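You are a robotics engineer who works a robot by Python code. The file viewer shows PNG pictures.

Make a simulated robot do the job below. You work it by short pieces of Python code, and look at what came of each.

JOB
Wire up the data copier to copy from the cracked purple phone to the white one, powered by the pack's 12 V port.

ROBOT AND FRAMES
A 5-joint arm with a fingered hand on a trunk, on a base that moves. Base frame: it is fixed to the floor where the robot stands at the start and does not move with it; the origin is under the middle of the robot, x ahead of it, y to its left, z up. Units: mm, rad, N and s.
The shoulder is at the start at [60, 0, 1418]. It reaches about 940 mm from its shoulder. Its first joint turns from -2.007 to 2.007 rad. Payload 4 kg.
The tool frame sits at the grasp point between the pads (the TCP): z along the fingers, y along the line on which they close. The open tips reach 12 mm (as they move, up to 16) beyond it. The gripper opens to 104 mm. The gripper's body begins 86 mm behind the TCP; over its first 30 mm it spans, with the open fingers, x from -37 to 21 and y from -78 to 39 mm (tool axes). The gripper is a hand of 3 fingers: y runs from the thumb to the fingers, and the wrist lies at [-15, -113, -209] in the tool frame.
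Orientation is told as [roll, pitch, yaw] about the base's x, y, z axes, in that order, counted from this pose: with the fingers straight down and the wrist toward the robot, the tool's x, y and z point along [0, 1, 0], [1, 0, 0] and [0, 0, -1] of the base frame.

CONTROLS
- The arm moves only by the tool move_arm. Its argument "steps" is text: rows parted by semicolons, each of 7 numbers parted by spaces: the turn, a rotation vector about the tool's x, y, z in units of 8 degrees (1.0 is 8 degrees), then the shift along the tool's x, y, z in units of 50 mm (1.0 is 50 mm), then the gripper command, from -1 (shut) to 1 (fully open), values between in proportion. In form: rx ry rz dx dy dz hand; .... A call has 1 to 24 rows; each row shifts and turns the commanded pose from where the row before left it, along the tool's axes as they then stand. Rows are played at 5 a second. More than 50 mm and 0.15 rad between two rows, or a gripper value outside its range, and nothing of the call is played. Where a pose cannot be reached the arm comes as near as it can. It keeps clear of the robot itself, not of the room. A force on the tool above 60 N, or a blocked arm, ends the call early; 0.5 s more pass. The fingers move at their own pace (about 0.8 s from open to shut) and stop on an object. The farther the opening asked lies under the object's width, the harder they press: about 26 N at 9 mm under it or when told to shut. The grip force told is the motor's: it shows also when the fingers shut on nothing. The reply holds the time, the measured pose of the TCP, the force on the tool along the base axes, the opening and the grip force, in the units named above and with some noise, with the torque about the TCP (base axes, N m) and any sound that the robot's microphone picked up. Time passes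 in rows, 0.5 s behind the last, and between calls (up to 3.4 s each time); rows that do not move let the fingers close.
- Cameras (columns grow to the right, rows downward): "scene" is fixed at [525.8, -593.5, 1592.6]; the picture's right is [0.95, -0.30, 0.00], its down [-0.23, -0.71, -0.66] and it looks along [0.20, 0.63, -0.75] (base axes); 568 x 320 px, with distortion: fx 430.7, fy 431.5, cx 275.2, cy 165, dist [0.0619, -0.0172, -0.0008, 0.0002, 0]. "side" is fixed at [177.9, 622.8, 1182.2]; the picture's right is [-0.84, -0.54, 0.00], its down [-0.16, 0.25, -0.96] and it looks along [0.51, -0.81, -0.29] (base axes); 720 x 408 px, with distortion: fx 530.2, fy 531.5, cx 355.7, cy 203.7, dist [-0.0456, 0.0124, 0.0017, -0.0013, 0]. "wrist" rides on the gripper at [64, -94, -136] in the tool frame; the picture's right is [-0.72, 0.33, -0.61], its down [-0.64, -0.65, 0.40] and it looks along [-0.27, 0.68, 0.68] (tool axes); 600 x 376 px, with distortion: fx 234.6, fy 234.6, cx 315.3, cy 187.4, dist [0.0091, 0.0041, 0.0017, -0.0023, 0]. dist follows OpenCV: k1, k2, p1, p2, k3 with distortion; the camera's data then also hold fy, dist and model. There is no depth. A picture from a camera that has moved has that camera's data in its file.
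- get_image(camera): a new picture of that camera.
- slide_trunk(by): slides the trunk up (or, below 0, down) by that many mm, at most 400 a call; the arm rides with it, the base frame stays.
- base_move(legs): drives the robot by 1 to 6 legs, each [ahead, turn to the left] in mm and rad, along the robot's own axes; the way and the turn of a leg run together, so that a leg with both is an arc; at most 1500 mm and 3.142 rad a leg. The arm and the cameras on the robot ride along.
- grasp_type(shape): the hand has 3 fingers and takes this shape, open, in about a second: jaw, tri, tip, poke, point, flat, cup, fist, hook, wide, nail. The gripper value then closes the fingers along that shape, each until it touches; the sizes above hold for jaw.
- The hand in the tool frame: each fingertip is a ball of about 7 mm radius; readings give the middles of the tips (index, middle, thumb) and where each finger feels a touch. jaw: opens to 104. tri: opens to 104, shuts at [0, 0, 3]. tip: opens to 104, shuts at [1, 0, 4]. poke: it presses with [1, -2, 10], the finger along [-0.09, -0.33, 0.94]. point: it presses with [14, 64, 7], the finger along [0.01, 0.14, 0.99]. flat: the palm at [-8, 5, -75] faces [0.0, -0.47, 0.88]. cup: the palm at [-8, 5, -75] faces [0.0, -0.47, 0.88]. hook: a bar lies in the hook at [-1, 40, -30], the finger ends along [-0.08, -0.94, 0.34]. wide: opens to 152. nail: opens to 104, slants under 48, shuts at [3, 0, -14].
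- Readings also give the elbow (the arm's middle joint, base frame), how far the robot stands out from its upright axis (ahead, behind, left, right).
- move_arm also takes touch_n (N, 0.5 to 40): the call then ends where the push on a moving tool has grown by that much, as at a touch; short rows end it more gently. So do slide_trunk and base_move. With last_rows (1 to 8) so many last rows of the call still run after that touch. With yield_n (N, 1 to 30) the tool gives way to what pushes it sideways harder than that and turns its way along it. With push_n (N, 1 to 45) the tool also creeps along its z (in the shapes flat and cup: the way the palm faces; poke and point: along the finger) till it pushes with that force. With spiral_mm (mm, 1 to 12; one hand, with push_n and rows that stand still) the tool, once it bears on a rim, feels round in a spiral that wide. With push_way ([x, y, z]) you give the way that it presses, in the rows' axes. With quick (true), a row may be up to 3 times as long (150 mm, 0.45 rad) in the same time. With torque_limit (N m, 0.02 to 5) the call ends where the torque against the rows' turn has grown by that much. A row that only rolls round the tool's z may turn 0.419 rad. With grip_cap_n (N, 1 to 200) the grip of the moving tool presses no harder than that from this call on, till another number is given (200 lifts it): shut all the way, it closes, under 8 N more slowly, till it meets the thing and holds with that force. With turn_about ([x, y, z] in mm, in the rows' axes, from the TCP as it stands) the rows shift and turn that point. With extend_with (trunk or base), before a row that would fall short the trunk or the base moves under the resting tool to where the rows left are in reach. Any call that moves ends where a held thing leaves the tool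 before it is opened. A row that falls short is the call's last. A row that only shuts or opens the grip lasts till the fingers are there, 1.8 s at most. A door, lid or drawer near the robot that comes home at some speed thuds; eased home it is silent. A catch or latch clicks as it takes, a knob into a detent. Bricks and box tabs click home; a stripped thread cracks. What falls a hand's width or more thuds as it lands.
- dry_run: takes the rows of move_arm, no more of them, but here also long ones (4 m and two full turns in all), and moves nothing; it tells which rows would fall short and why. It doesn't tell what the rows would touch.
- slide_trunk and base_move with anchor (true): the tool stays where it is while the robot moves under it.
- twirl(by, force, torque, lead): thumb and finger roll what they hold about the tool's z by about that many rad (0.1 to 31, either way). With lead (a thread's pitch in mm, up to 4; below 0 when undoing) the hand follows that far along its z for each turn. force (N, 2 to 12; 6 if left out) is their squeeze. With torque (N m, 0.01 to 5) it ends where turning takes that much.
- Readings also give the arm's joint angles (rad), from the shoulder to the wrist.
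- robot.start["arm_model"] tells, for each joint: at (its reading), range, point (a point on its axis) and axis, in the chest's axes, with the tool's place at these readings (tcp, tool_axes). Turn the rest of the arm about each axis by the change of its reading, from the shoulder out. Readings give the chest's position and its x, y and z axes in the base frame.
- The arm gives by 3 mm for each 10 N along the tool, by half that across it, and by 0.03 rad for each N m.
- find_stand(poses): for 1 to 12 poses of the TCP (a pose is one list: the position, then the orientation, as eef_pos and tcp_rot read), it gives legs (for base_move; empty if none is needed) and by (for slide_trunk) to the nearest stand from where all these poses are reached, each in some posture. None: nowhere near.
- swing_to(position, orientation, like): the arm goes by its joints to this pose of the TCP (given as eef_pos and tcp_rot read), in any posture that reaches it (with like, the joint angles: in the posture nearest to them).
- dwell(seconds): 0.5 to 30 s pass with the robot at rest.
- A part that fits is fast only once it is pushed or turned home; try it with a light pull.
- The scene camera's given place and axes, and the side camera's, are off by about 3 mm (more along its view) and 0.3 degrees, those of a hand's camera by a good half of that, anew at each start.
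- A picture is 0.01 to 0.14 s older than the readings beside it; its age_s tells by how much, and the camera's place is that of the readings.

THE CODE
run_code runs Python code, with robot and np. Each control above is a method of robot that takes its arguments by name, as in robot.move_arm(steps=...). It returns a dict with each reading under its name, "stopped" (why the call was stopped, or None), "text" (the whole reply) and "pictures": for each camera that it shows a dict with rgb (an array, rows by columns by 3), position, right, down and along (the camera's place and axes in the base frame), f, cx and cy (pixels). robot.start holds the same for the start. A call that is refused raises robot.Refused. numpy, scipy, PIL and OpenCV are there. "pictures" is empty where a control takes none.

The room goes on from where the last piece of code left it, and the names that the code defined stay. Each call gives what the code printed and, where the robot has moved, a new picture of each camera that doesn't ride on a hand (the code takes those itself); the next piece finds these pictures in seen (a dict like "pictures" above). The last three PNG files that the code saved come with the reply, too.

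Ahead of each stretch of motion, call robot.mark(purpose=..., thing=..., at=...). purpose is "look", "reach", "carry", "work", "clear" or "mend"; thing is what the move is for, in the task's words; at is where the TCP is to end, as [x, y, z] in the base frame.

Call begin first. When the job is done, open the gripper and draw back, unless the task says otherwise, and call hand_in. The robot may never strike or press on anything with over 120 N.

Request:
begin()

```text
The code runs in /workdir/runs/start0.
time: 0.0
eef_pos: [310.5, -137.7, 955.1]
tcp_rot: [0.057, -0.492, -0.611]
contact_force: [-0.4, -0.1, -0.4]
torque: [-0.01, -0.01, 0.01]
opening: 103.7
grip_force: 0.0
shape: jaw
fingertips: [[6.9, 57.5, 3.1], [-10.8, 59.7, 3.3], [-0.4, -59.1, 2.3]]
joint angles: [0.562, 1.684, 0.0, 2.328, 0.0, -2.011, 0.054]
elbow: [342.9, -176.9, 1341.6]
trunk travel left (down, up): [-931.0, 59.0]
robot x, y, heading: [-0.7, 2.9, 0.002]
stands out: [426.0, 286.0, 326.0, 326.0]
chest position: [0.2, -0.2, 1418.4]
chest axes: [[1.0, 0.0, 0.0], [0.0, 1.0, 0.0], [0.0, 0.0, 1.0]]
at 0 s; pictures: scene, side
```

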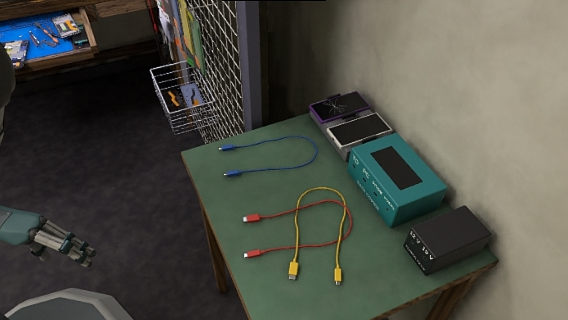

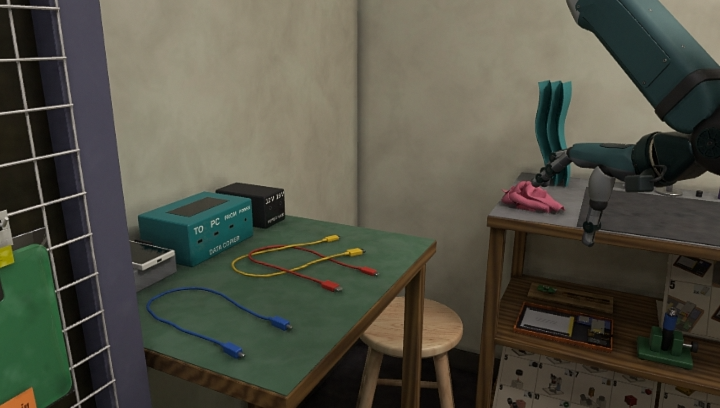

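```python
import cv2, json
from PIL import Image
st=robot.start
print(st.keys())
print({k:v for k,v in st.items() if k not in('pictures','text')})
for k,p in st['pictures'].items():
    print(k,{a:b for a,b in p.items() if a!='rgb'})
def up(img,box,s,name):
    x0,y0,x1,y1=box
    c=cv2.resize(img[y0:y1,x0:x1],None,fx=s,fy=s,interpolation=cv2.INTER_CUBIC)
    Image.fromarray(c).save(name)
up(st['pictures']['scene']['rgb'],(170,70,510,320),4,'a.png')
up(st['pictures']['side']['rgb'],(110,160,450,390),4,'b.png')
w=robot.get_image(camera='wrist')
print(w.keys())
wp=w['pictures']['wrist']
print({a:b for a,b in wp.items() if a!='rgb'})
up(wp['rgb'],(0,0,600,376),2,'c.png')
```

```text
dict_keys(['stopped', 'text', 'time', 'eef_pos', 'tcp_rot', 'contact_force', 'torque', 'opening', 'grip_force', 'shape', 'fingertips', 'joint angles', 'elbow', 'trunk travel left (down, up)', 'robot x, y, heading', 'stands out', 'chest position', 'chest axes', 'pictures', 'arm_model'])
{'stopped': None, 'time': 0.0, 'eef_pos': [310.5, -137.7, 955.1], 'tcp_rot': [0.057, -0.492, -0.611], 'contact_force': [-0.4, -0.1, -0.4], 'torque': [-0.01, -0.01, 0.01], 'opening': 103.7, 'grip_force': 0.0, 'shape': 'jaw', 'fingertips': [[6.9, 57.5, 3.1], [-10.8, 59.7, 3.3], [-0.4, -59.1, 2.3]], 'joint angles': [0.562, 1.684, 0.0, 2.328, 0.0, -2.011, 0.054], 'elbow': [342.9, -176.9, 1341.6], 'trunk travel left (down, up)': [-931.0, 59.0], 'robot x, y, heading': [-0.7, 2.9, 0.002], 'stands out': [426.0, 286.0, 326.0, 326.0], 'chest position': [0.2, -0.2, 1418.4], 'chest axes': [[1.0, 0.0, 0.0], [0.0, 1.0, 0.0], [0.0, 0.0, 1.0]], 'arm_model': {'at': [0.562, 1.68494, 0.0, 2.32809, 0.0, -2.0101, 0.0548], 'range': [[-1.95477, 1.95477], [-0.31416, 2.70526], [0.0, 0.0], [0.03491, 2.56563], [0.0, 0.0], [-2.00713, 2.00713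], [-3.00197, 3.00197]], 'point': [[60.0, 0.0, -99.9], [60.0, 0.0, 0.1], [145.6, -53.9, -11.5], [341.7, -177.4, -75.7], [288.6, -143.9, -177.4], [132.4, -45.6, -332.6], [186.2, -79.5, -361.9]], 'axis': [[0.0, 0.0, -1.0], [0.5328, 0.8462, 0.0], [0.0, 0.0, 0.0], [0.5328, 0.8462, 0.0], [0.0, 0.0, 0.0], [0.5328, 0.8462, 0.0], [0.7684, -0.4838, -0.4189]], 'slides': [False, False, False, False, False, False, False], 'tcp': [310.1, -137.4, -462.5], 'tool_axes': [[0.5515, 0.8327, 0.0498], [0.7218, -0.5062, 0.472], [0.4183, -0.2244, -0.8802]]}}
scene {'position': array([ 525.8, -593.5, 1592.6]), 'right': array([ 0.9527, -0.304 ,  0.    ]), 'down': array([-0.2277, -0.7137, -0.6624]), 'along': array([ 0.2013,  0.6311, -0.7491]), 'f': 430.7, 'cx': 275.2, 'cy': 165.0, 'fy': 431.5, 'dist': array([ 0.0619, -0.0172, -0.0008,  0.0002,  0.    ]), 'model': 'radial', 'age_s': 0.03}
wrist {'position': array([ 219.7,   -5.6, 1033.3]), 'right': array([-0.4174, -0.6259,  0.6589]), 'down': array([-0.6554, -0.2949, -0.6952]), 'along': array([ 0.6294, -0.722 , -0.2872]), 'f': 234.6, 'cx': 315.3, 'cy': 187.4, 'fy': 234.6, 'dist': array([ 0.0091,  0.0041,  0.0017, -0.0023,  0.    ]), 'model': 'radial', 'age_s': 0.039}
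side {'position': array([ 177.9,  622.8, 1182.2]), 'right': array([-0.8428, -0.5382,  0.    ]), 'down': array([-0.1567,  0.2454, -0.9567]), 'along': array([ 0.5149, -0.8063, -0.2911]), 'f': 530.2, 'cx': 355.7, 'cy': 203.7, 'fy': 531.5, 'dist': array([-0.0456,  0.0124,  0.0017, -0.0013,  0.    ]), 'model': 'radial', 'age_s': 0.037}
dict_keys(['stopped', 'text', 'taken', 'pictures'])
{'position': array([ 219.7,   -5.6, 1033.3]), 'right': array([-0.4174, -0.6259,  0.6589]), 'down': array([-0.6554, -0.2949, -0.6952]), 'along': array([ 0.6294, -0.722 , -0.2872]), 'f': 234.6, 'cx': 315.3, 'cy': 187.4, 'fy': 234.6, 'dist': array([ 0.0091,  0.0041,  0.0017, -0.0023,  0.    ]), 'model': 'radial', 'age_s': 0.039}
at 0 s; pictures: a.png, b.png, c.png
```

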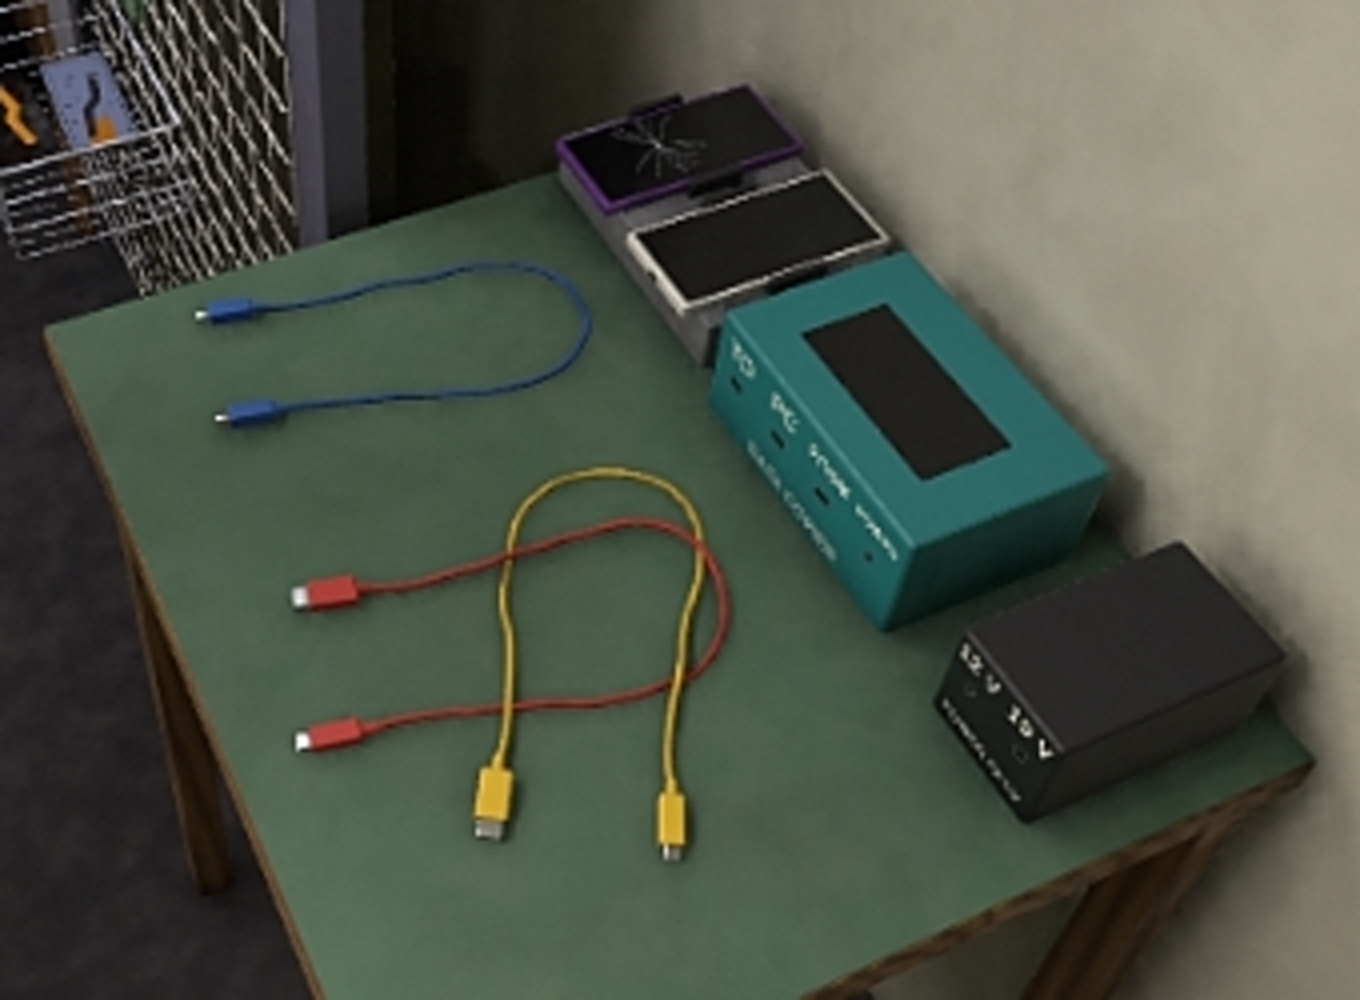

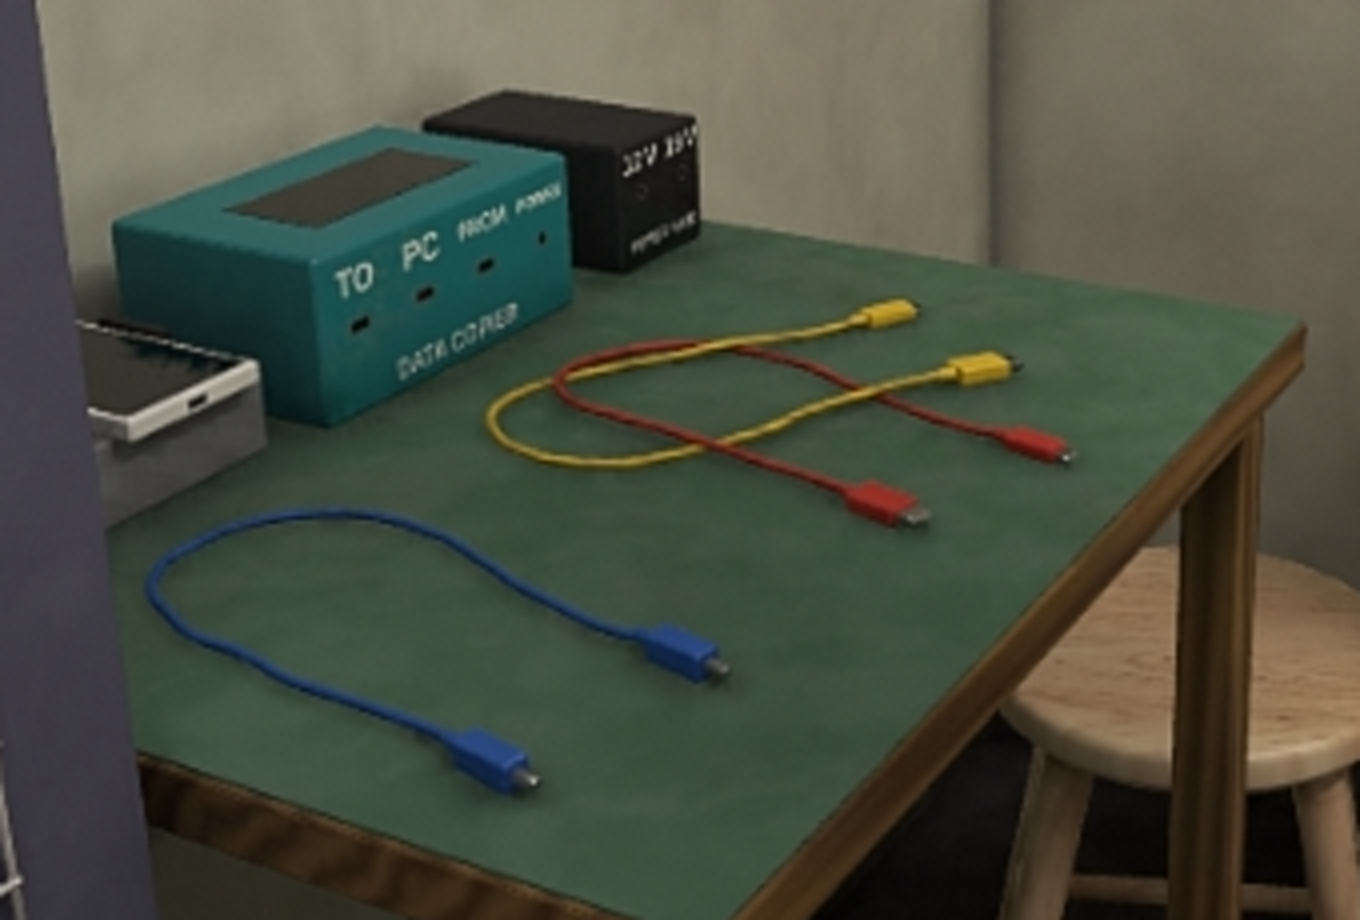

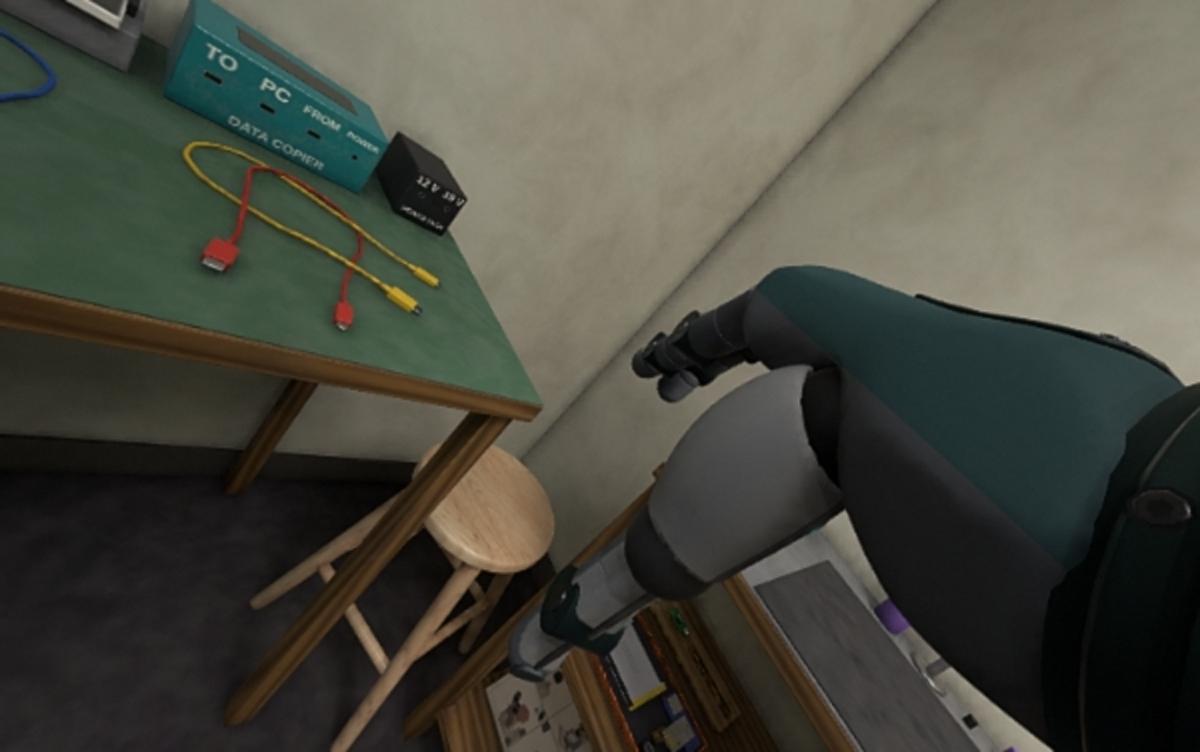

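```python
def grab(cam,n=8):
    ims=[];P=None
    for i in range(n):
        P=robot.get_image(camera=cam)['pictures'][cam]; ims.append(P['rgb'].astype(np.float32))
    P=dict(P); P['rgb']=np.clip(np.mean(ims,0)+.5,0,255).astype(np.uint8); P['f32']=np.mean(ims,0); P['std']=np.std(ims,0).mean()
    return P
def KD(P): return np.array([[P['f'],0,P['cx']],[0,P['fy'],P['cy']],[0,0,1.]]),np.array(P['dist'],float)
def RC(P):
    R=np.array([P['right'],P['down'],P['along']],float); u,s,v=np.linalg.svd(R); return u@v
def ray(P,uv):
    K,D=KD(P); n=cv2.undistortPoints(np.array([[uv]],float),K,D)[0,0]
    d=RC(P).T@np.array([n[0],n[1],1]); return np.array(P['position'],float),d/np.linalg.norm(d)
def proj(P,X):
    K,D=KD(P); X=np.atleast_2d(np.array(X,float)); c=(X-P['position'])@RC(P).T
    return cv2.projectPoints(c,np.zeros(3),np.zeros(3),K,D)[0][:,0]
def onz(P,uv,z):
    o,d=ray(P,uv); return o+d*(z-o[2])/d[2]
def onplane(P,uv,p0,n):
    o,d=ray(P,uv); return o+d*((np.array(p0)-o)@n)/(d@n)
def tri(*obs):
    A=np.zeros((3,3));b=np.zeros(3)
    for P,uv in obs:
        o,d=ray(P,uv);M=np.eye(3)-np.outer(d,d);A+=M;b+=M@o
    X=np.linalg.solve(A,b)
    return X,[np.round(proj(P,X)[0]-uv,1).tolist() for P,uv in obs]
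def zoom(P,box,s,name=None,gamma=1.0,pts=None,step=10):
    x0,y0,x1,y1=box
    img=P['f32'] if 'f32' in P else P['rgb'].astype(np.float32)
    c=cv2.resize(img[y0:y1,x0:x1],None,fx=s,fy=s,interpolation=cv2.INTER_LANCZOS4)
    c=(255*np.clip(c/255,0,1)**gamma).astype(np.uint8).copy()
    for x in range(-(-x0//step)*step,x1,step):
        X=int((x-x0+.5)*s); cv2.line(c,(X,0),(X,6),(255,255,0),1); cv2.putText(c,str(x),(X-10,18),0,.38,(255,255,0),1)
    for y in range(-(-y0//step)*step,y1,step):
        Y=int((y-y0+.5)*s); cv2.line(c,(0,Y),(6,Y),(255,255,0),1); cv2.putText(c,str(y),(8,Y+4),0,.38,(255,255,0),1)
    if pts is not None:
        for u,v in pts: cv2.drawMarker(c,(int((u-x0+.5)*s),int((v-y0+.5)*s)),(255,0,255),cv2.MARKER_CROSS,9,1)
    if name: Image.fromarray(c).save(name)
    return c
np.set_printoptions(precision=2,suppress=True,linewidth=160)
S0=grab('scene',12);D0=grab('side',12);W0=grab('wrist',12)
print(S0['std'],D0['std'],W0['std'])
zoom(S0,(300,85,500,285),6,'a.png',.7)
zoom(D0,(120,175,300,295),8,'b.png',.7)
zoom(W0,(70,0,250,180),7,'c.png',.7)
```

```text
0.7317983 0.7163871 3.6756892
at 0 s; pictures: a.png, b.png, c.png
```

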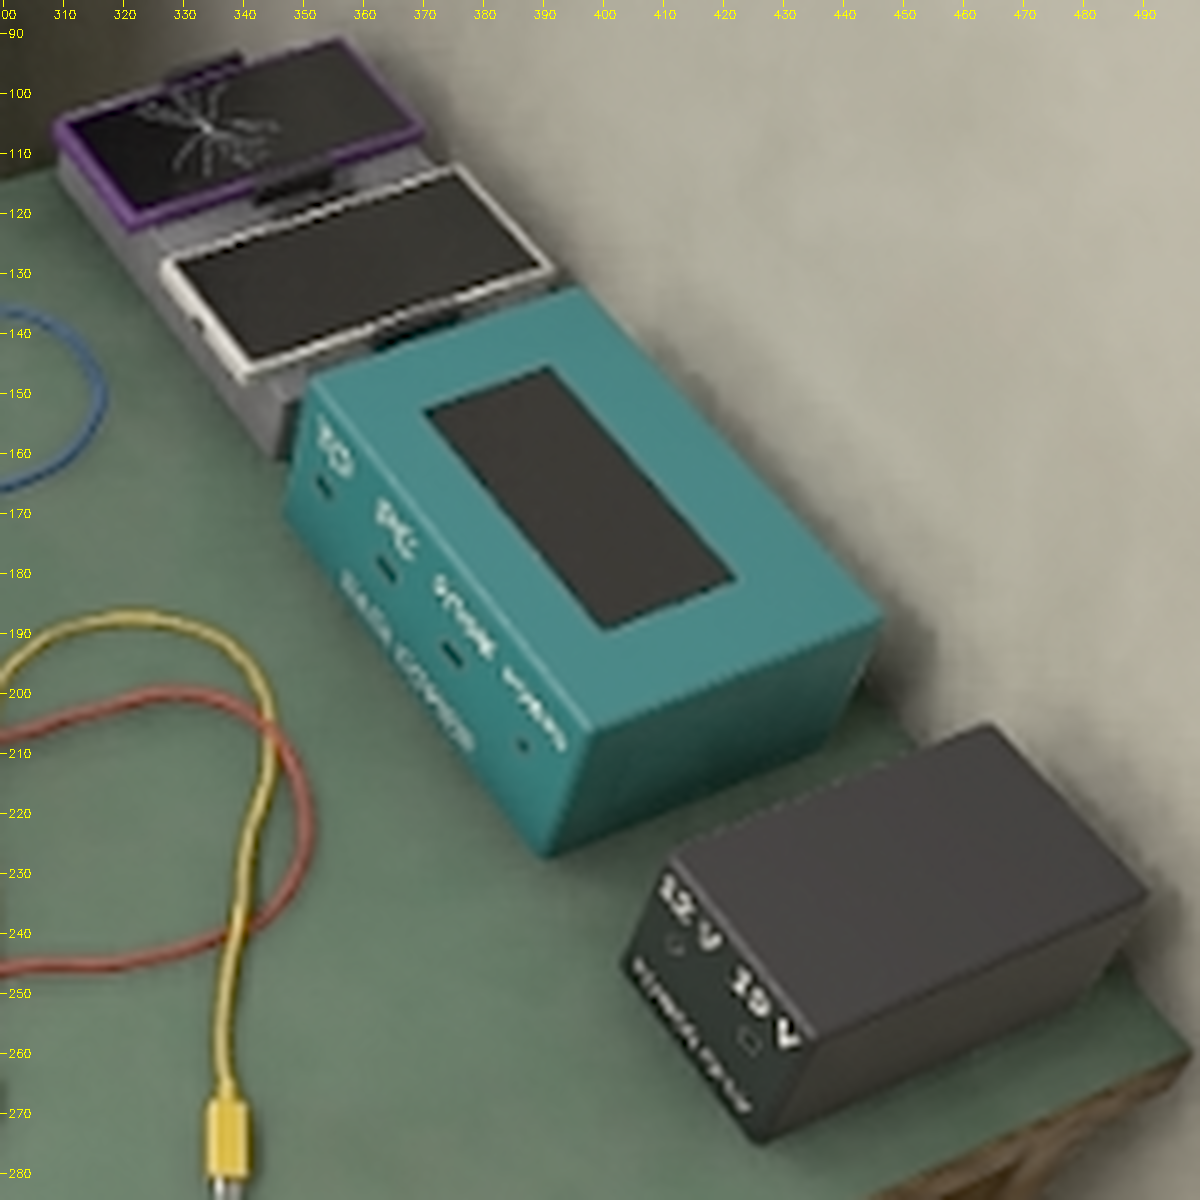

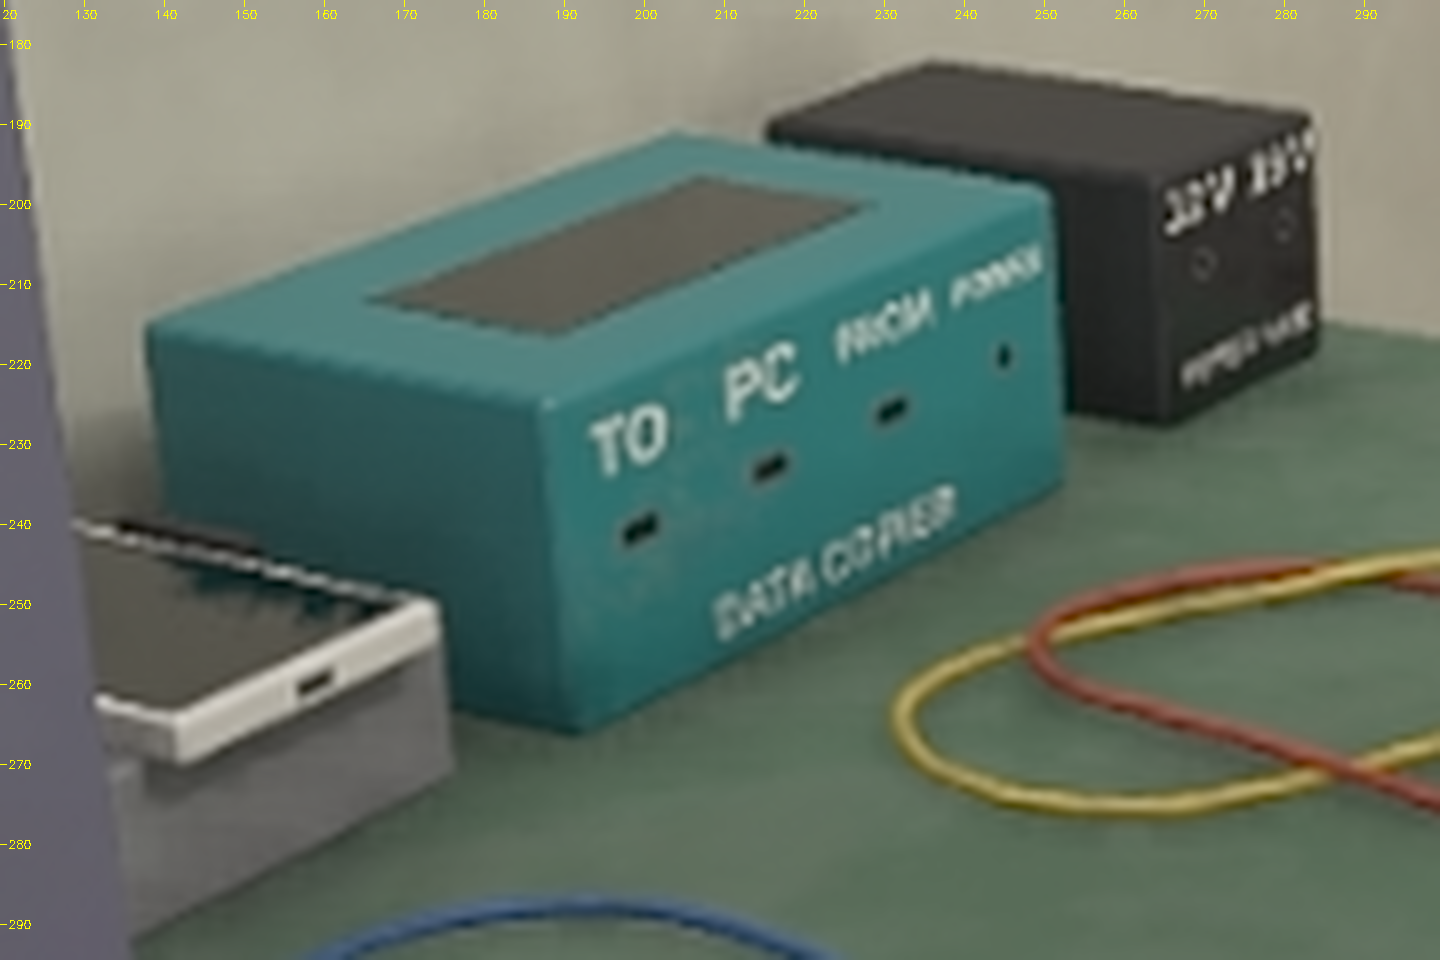

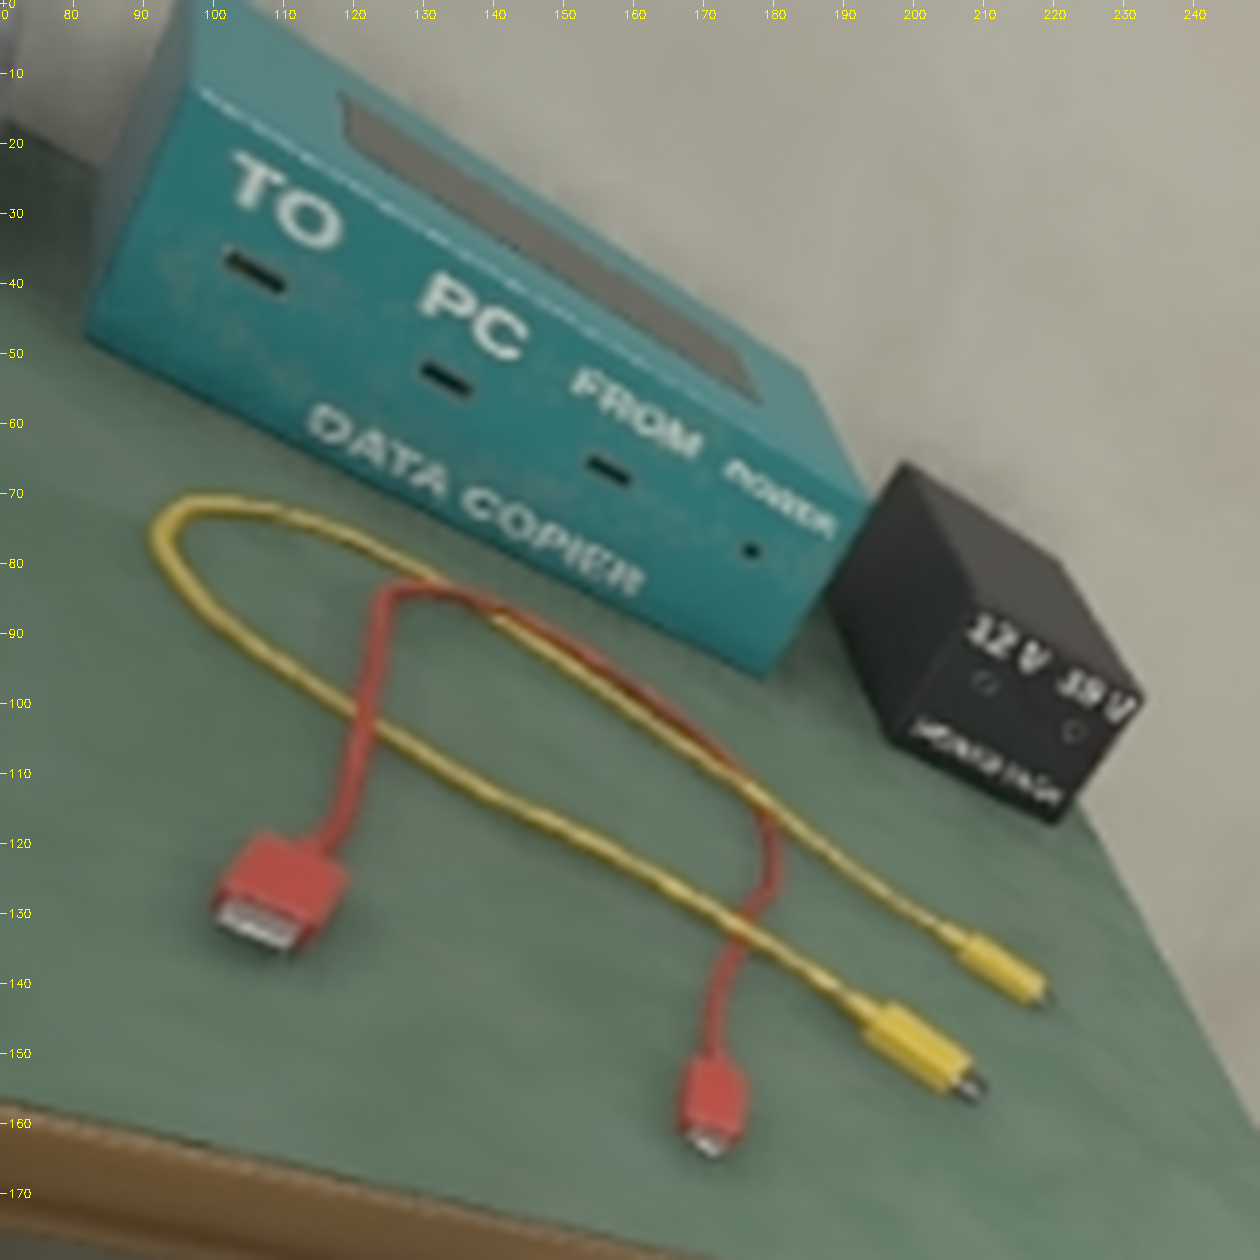

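```python
def tile(ims,name,cols=2):
    h=max(i.shape[0] for i in ims);w=max(i.shape[1] for i in ims);rows=-(-len(ims)//cols)
    o=np.zeros((rows*h,cols*w,3),np.uint8)
    for k,i in enumerate(ims): o[k//cols*h:k//cols*h+i.shape[0],k%cols*w:k%cols*w+i.shape[1]]=i
    Image.fromarray(o).save(name)
def zc(P,c,r=15,s=14,gamma=.8,pts=None,step=5):
    H,W=P['rgb'].shape[:2]
    x0=int(np.clip(round(c[0])-r,0,W-2*r));y0=int(np.clip(round(c[1])-r,0,H-2*r))
    return zoom(P,(x0,y0,x0+2*r,y0+2*r),s,gamma=gamma,pts=pts,step=step)
tile([zc(S0,c) for c in [(227,148),(232,173),(252,218),(252,254),(293,270),(338,276)]],'a.png',3)
tile([zc(D0,c,18,12) for c in [(233,350),(281,323),(332,286),(369,271),(356,252),(332,238)]],'b.png',3)
```

```text
at 0 s; pictures: a.png, b.png
```

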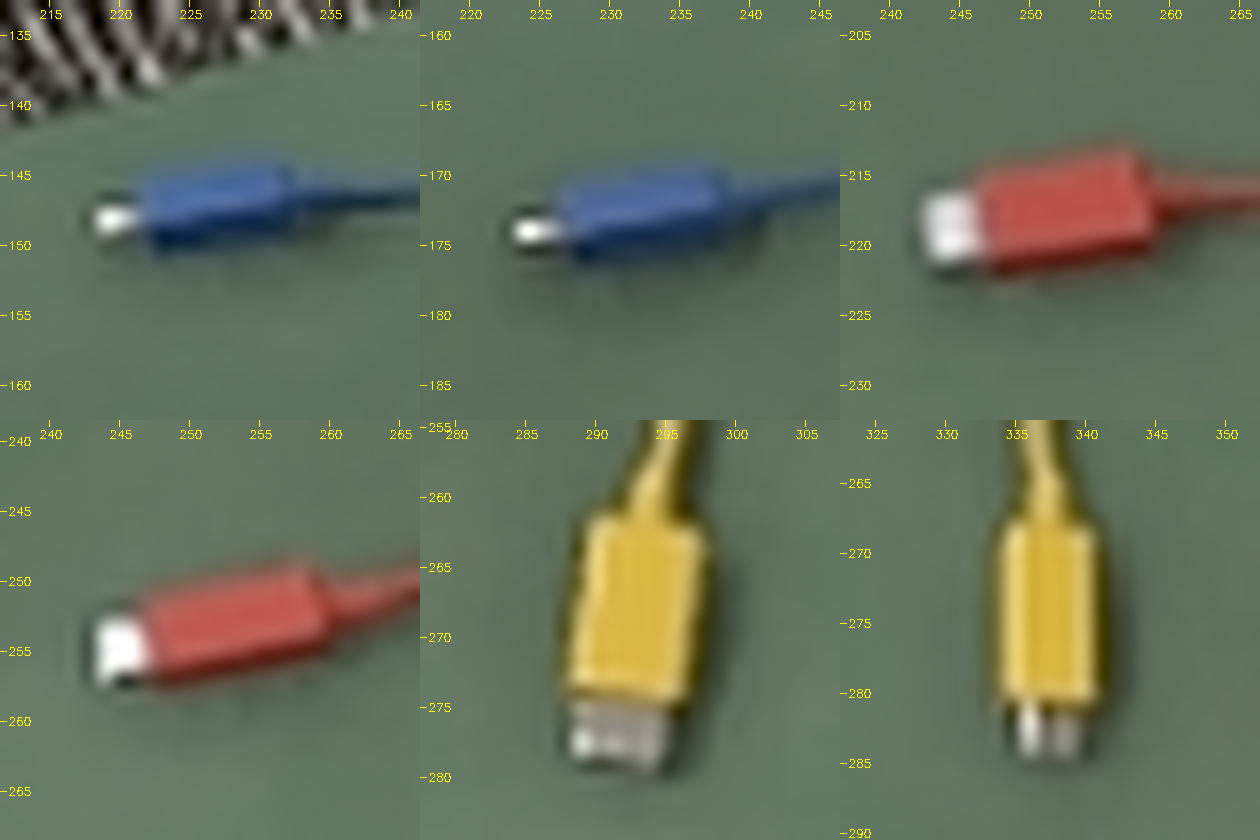

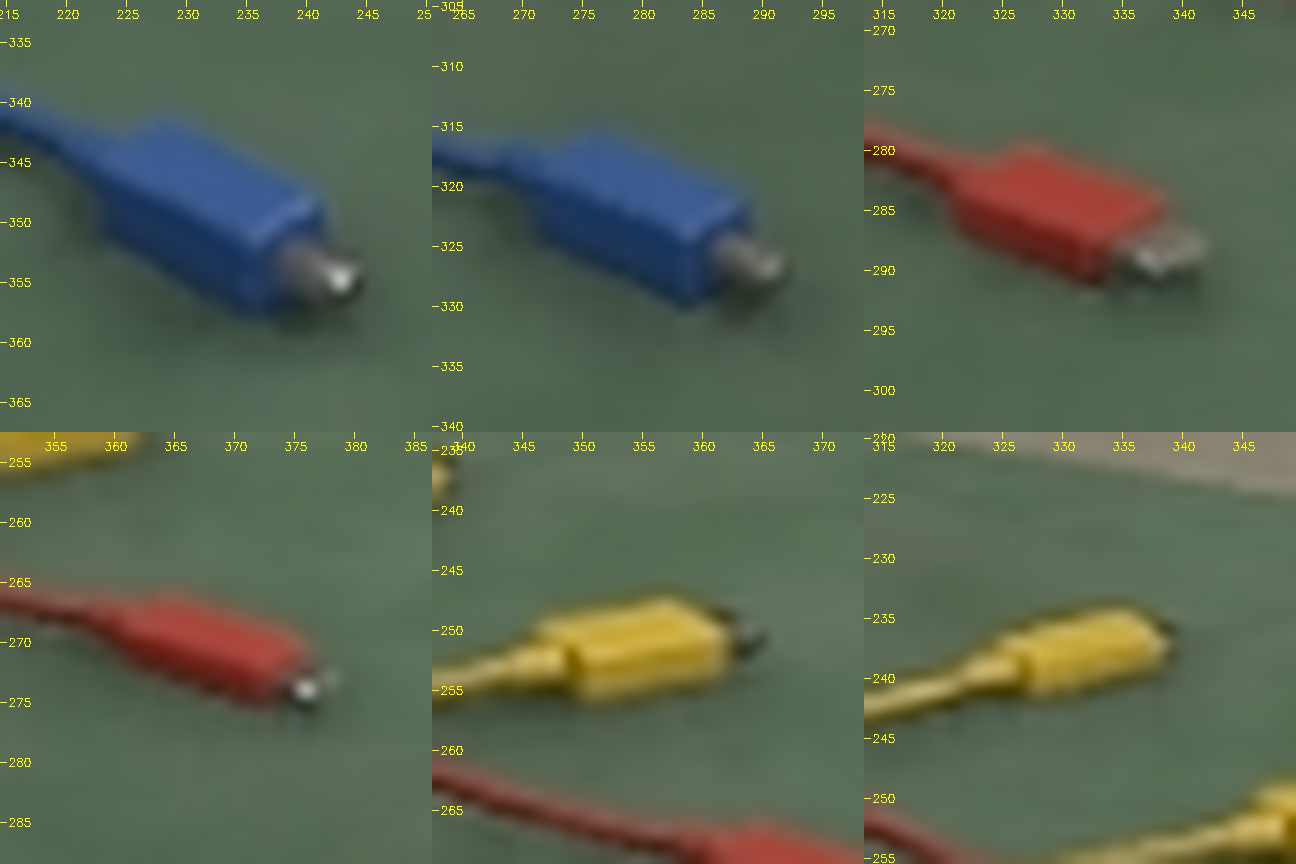

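```python
def px(box,s,X,Y): return (box[0]+X/s-.5, box[1]+Y/s-.5)
bs,bd,bw=(300,85),(120,175),(70,0)
F={}
F['TO']=[(S0,px(bs,6,324,487)),(D0,px(bd,8,640,529)),(W0,px(bw,7,255,273))]
F['PC']=[(S0,px(bs,6,386,568)),(D0,px(bd,8,769,467)),(W0,px(bw,7,445,379))]
F['FROM']=[(S0,px(bs,6,453,654)),(D0,px(bd,8,891,409)),(W0,px(bw,7,609,470))]
F['POWER']=[(S0,px(bs,6,523,745)),(D0,px(bd,8,1004,356)),(W0,px(bw,7,751,550))]
F['12V']=[(S0,px(bs,6,675,944)),(D0,px(bd,8,1204,262)),(W0,px(bw,7,985,684))]
F['19V']=[(S0,px(bs,6,750,1041)),(D0,px(bd,8,1285,224)),(W0,px(bw,7,1074,730))]
F['white']=[(S0,px(bs,6,199,322)),(D0,px(bd,8,315,684))]
F['copTL']=[(S0,px(bs,6,311,381)),(D0,px(bd,8,547,403)),(W0,px(bw,7,197,88))]
F['copTR']=[(S0,px(bs,6,594,731)),(D0,px(bd,8,1048,190)),(W0,px(bw,7,868,497))]
F['copBL']=[(S0,px(bs,6,283,515)),(D0,px(bd,8,582,738)),(W0,px(bw,7,84,335))]
F['copBR']=[(S0,px(bs,6,547,860)),(D0,px(bd,8,1063,485)),(W0,px(bw,7,765,682))]
F['copTRback']=[(S0,px(bs,6,884,612)),(D0,px(bd,8,678,130)),(W0,px(bw,7,803,368))]
F['copTLback']=[(S0,px(bs,6,578,284)),(D0,px(bd,8,145,326))]
F['packTL']=[(S0,px(bs,6,668,860)),(D0,px(bd,8,1152,176)),(W0,px(bw,7,972,590))]
F['packTR']=[(S0,px(bs,6,822,1040)),(D0,px(bd,8,1312,114)),(W0,px(bw,7,1146,695))]
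F['packBL']=[(S0,px(bs,6,619,965)),(D0,px(bd,8,1168,428)),(W0,px(bw,7,886,738))]
F['packBR']=[(S0,px(bs,6,760,1146)),(D0,px(bd,8,1321,350)),(W0,px(bw,7,1055,826))]
F['whiteL']=[(S0,px(bs,6,162,263)),(D0,px(bd,8,175,718))]
F['whiteR']=[(S0,px(bs,6,244,373)),(D0,px(bd,8,437,600))]
F['b1']=[(S0,(227,146.3)),(D0,(232,346.8))]
F['b2']=[(S0,(232.3,171.7)),(D0,(280,319.8))]
F['rA']=[(S0,(252.3,217.2)),(D0,(329.7,283.6)),(W0,px(bw,7,283,868))]
F['rC']=[(S0,(253.2,252.7)),(D0,(368,269.5)),(W0,px(bw,7,714,1088))]
F['yA']=[(S0,(292.8,267.5)),(D0,(355,249.5)),(W0,px(bw,7,920,1040))]
F['yC']=[(S0,(337.3,274)),(D0,(332,236.5)),(W0,px(bw,7,1003,962))]
F['tabFL']=[(S0,(181,152))]
for k,o in F.items():
    if len(o)>1: print(k,*tri(*o), tri(*o[:2])[0])
for uv in [(181,152),(249,319),(498,260),(309,113),(372,319)]: print(onz(S0,uv,850))
```

```text
TO [914.51  -0.25 824.12] [[1.5, -1.9], [3.1, 3.1], [0.1, -1.4]] [914.3   -0.03 826.03]
PC [919.87 -45.78 824.33] [[1.6, -2.0], [3.0, 3.0], [0.1, -1.3]] [919.67 -45.48 826.26]
FROM [925.28 -91.69 824.65] [[1.6, -2.0], [2.9, 2.9], [0.2, -1.2]] [925.09 -91.49 826.62]
POWER [ 930.44 -137.32  824.77] [[1.6, -2.0], [2.7, 2.8], [0.3, -1.1]] [ 930.23 -137.12  826.88]
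12V [ 940.8  -227.75  824.47] [[1.8, -2.0], [2.7, 2.8], [0.2, -1.2]] [ 940.56 -227.27  827.03]
19V [ 945.44 -267.79  825.16] [[1.9, -2.2], [2.6, 2.4], [0.2, -0.9]] [ 945.24 -267.42  827.15]
white [902.61 100.57 825.78] [[1.2, -2.2], [3.0, 2.3]] [902.61 100.57 825.78]
copTL [914.03  23.35 861.84] [[1.4, -2.0], [3.1, 3.3], [0.2, -1.5]] [913.76  23.5  863.75]
copTR [ 936.19 -161.41  863.15] [[1.4, -2.2], [2.2, 2.6], [0.6, -0.6]] [ 935.9  -161.95  865.01]
copBL [913.02  23.81 781.33] [[1.3, -1.9], [2.9, 2.7], [0.3, -0.9]] [912.95  23.7  782.78]
copBR [ 936.46 -162.25  780.76] [[1.5, -1.4], [2.6, 2.4], [-0.0, -1.3]] [ 936.34 -161.43  783.02]
copTRback [1059.37 -146.01  864.19] [[1.4, -2.2], [2.2, 2.8], [0.4, -0.8]] [1058.87 -146.09  866.21]
copTLback [1037.39   39.75  864.53] [[1.2, -2.5], [2.7, 2.4]] [1037.39   39.75  864.53]
packTL [ 941.5  -208.64  853.23] [[1.8, -3.4], [2.6, 3.1], [1.0, -0.3]] [ 941.08 -209.97  855.18]
packTR [ 951.14 -286.37  853.39] [[1.6, -2.0], [2.1, 2.1], [0.3, -0.7]] [ 950.85 -286.26  855.15]
packBL [ 940.26 -208.96  782.21] [[1.7, -2.1], [2.7, 2.3], [0.2, -0.7]] [ 940.14 -208.77  783.89]
packBR [ 950.35 -285.97  781.44] [[1.6, -1.9], [2.3, 2.2], [0.3, -0.9]] [ 950.13 -285.75  783.69]
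whiteL [900.13 135.46 830.4 ] [[1.4, -2.6], [3.7, 2.8]] [900.13 135.46 830.4 ]
whiteR [906.89  63.56 831.06] [[1.4, -2.5], [3.3, 2.5]] [906.89  63.56 831.06]
b1 [647.19 186.24 790.67] [[1.4, -1.8], [3.8, 2.1]] [647.19 186.24 790.67]
b2 [639.34  96.69 791.69] [[1.5, -1.8], [3.5, 1.8]] [639.34  96.69 791.69]
rA [650.29 -44.85 788.42] [[1.6, -2.2], [3.0, 2.4], [1.5, -0.3]] [650.67 -46.27 789.53]
rC [ 627.81 -132.48  787.13] [[1.7, -2.0], [2.8, 2.1], [1.0, -0.6]] [ 628.12 -133.61  788.53]
yA [ 694.73 -192.39  789.68] [[1.4, -1.6], [2.3, 2.6], [1.1, -1.2]] [ 695.08 -193.51  792.52]
yC [ 777.12 -232.16  787.84] [[1.5, -1.8], [2.3, 2.4], [0.7, -0.9]] [ 777.19 -232.77  790.27]
[526.21 138.44 850.  ]
[ 573.38 -294.28  850.  ]
[1055.24 -325.74  850.  ]
[862.34 175.39 850.  ]
[ 777.14 -358.56  850.  ]
at 0 s; pictures: none, as the robot has not moved
```

```python
zoom(S0,(0,0,568,320),2.6,'a.png',.5,step=40)
zoom(D0,(0,0,720,408),2,'b.png',.55,step=40)
zoom(W0,(0,0,600,376),2.4,'c.png',.5,step=40)
```

```text
at 0 s; pictures: a.png, b.png, c.png
```

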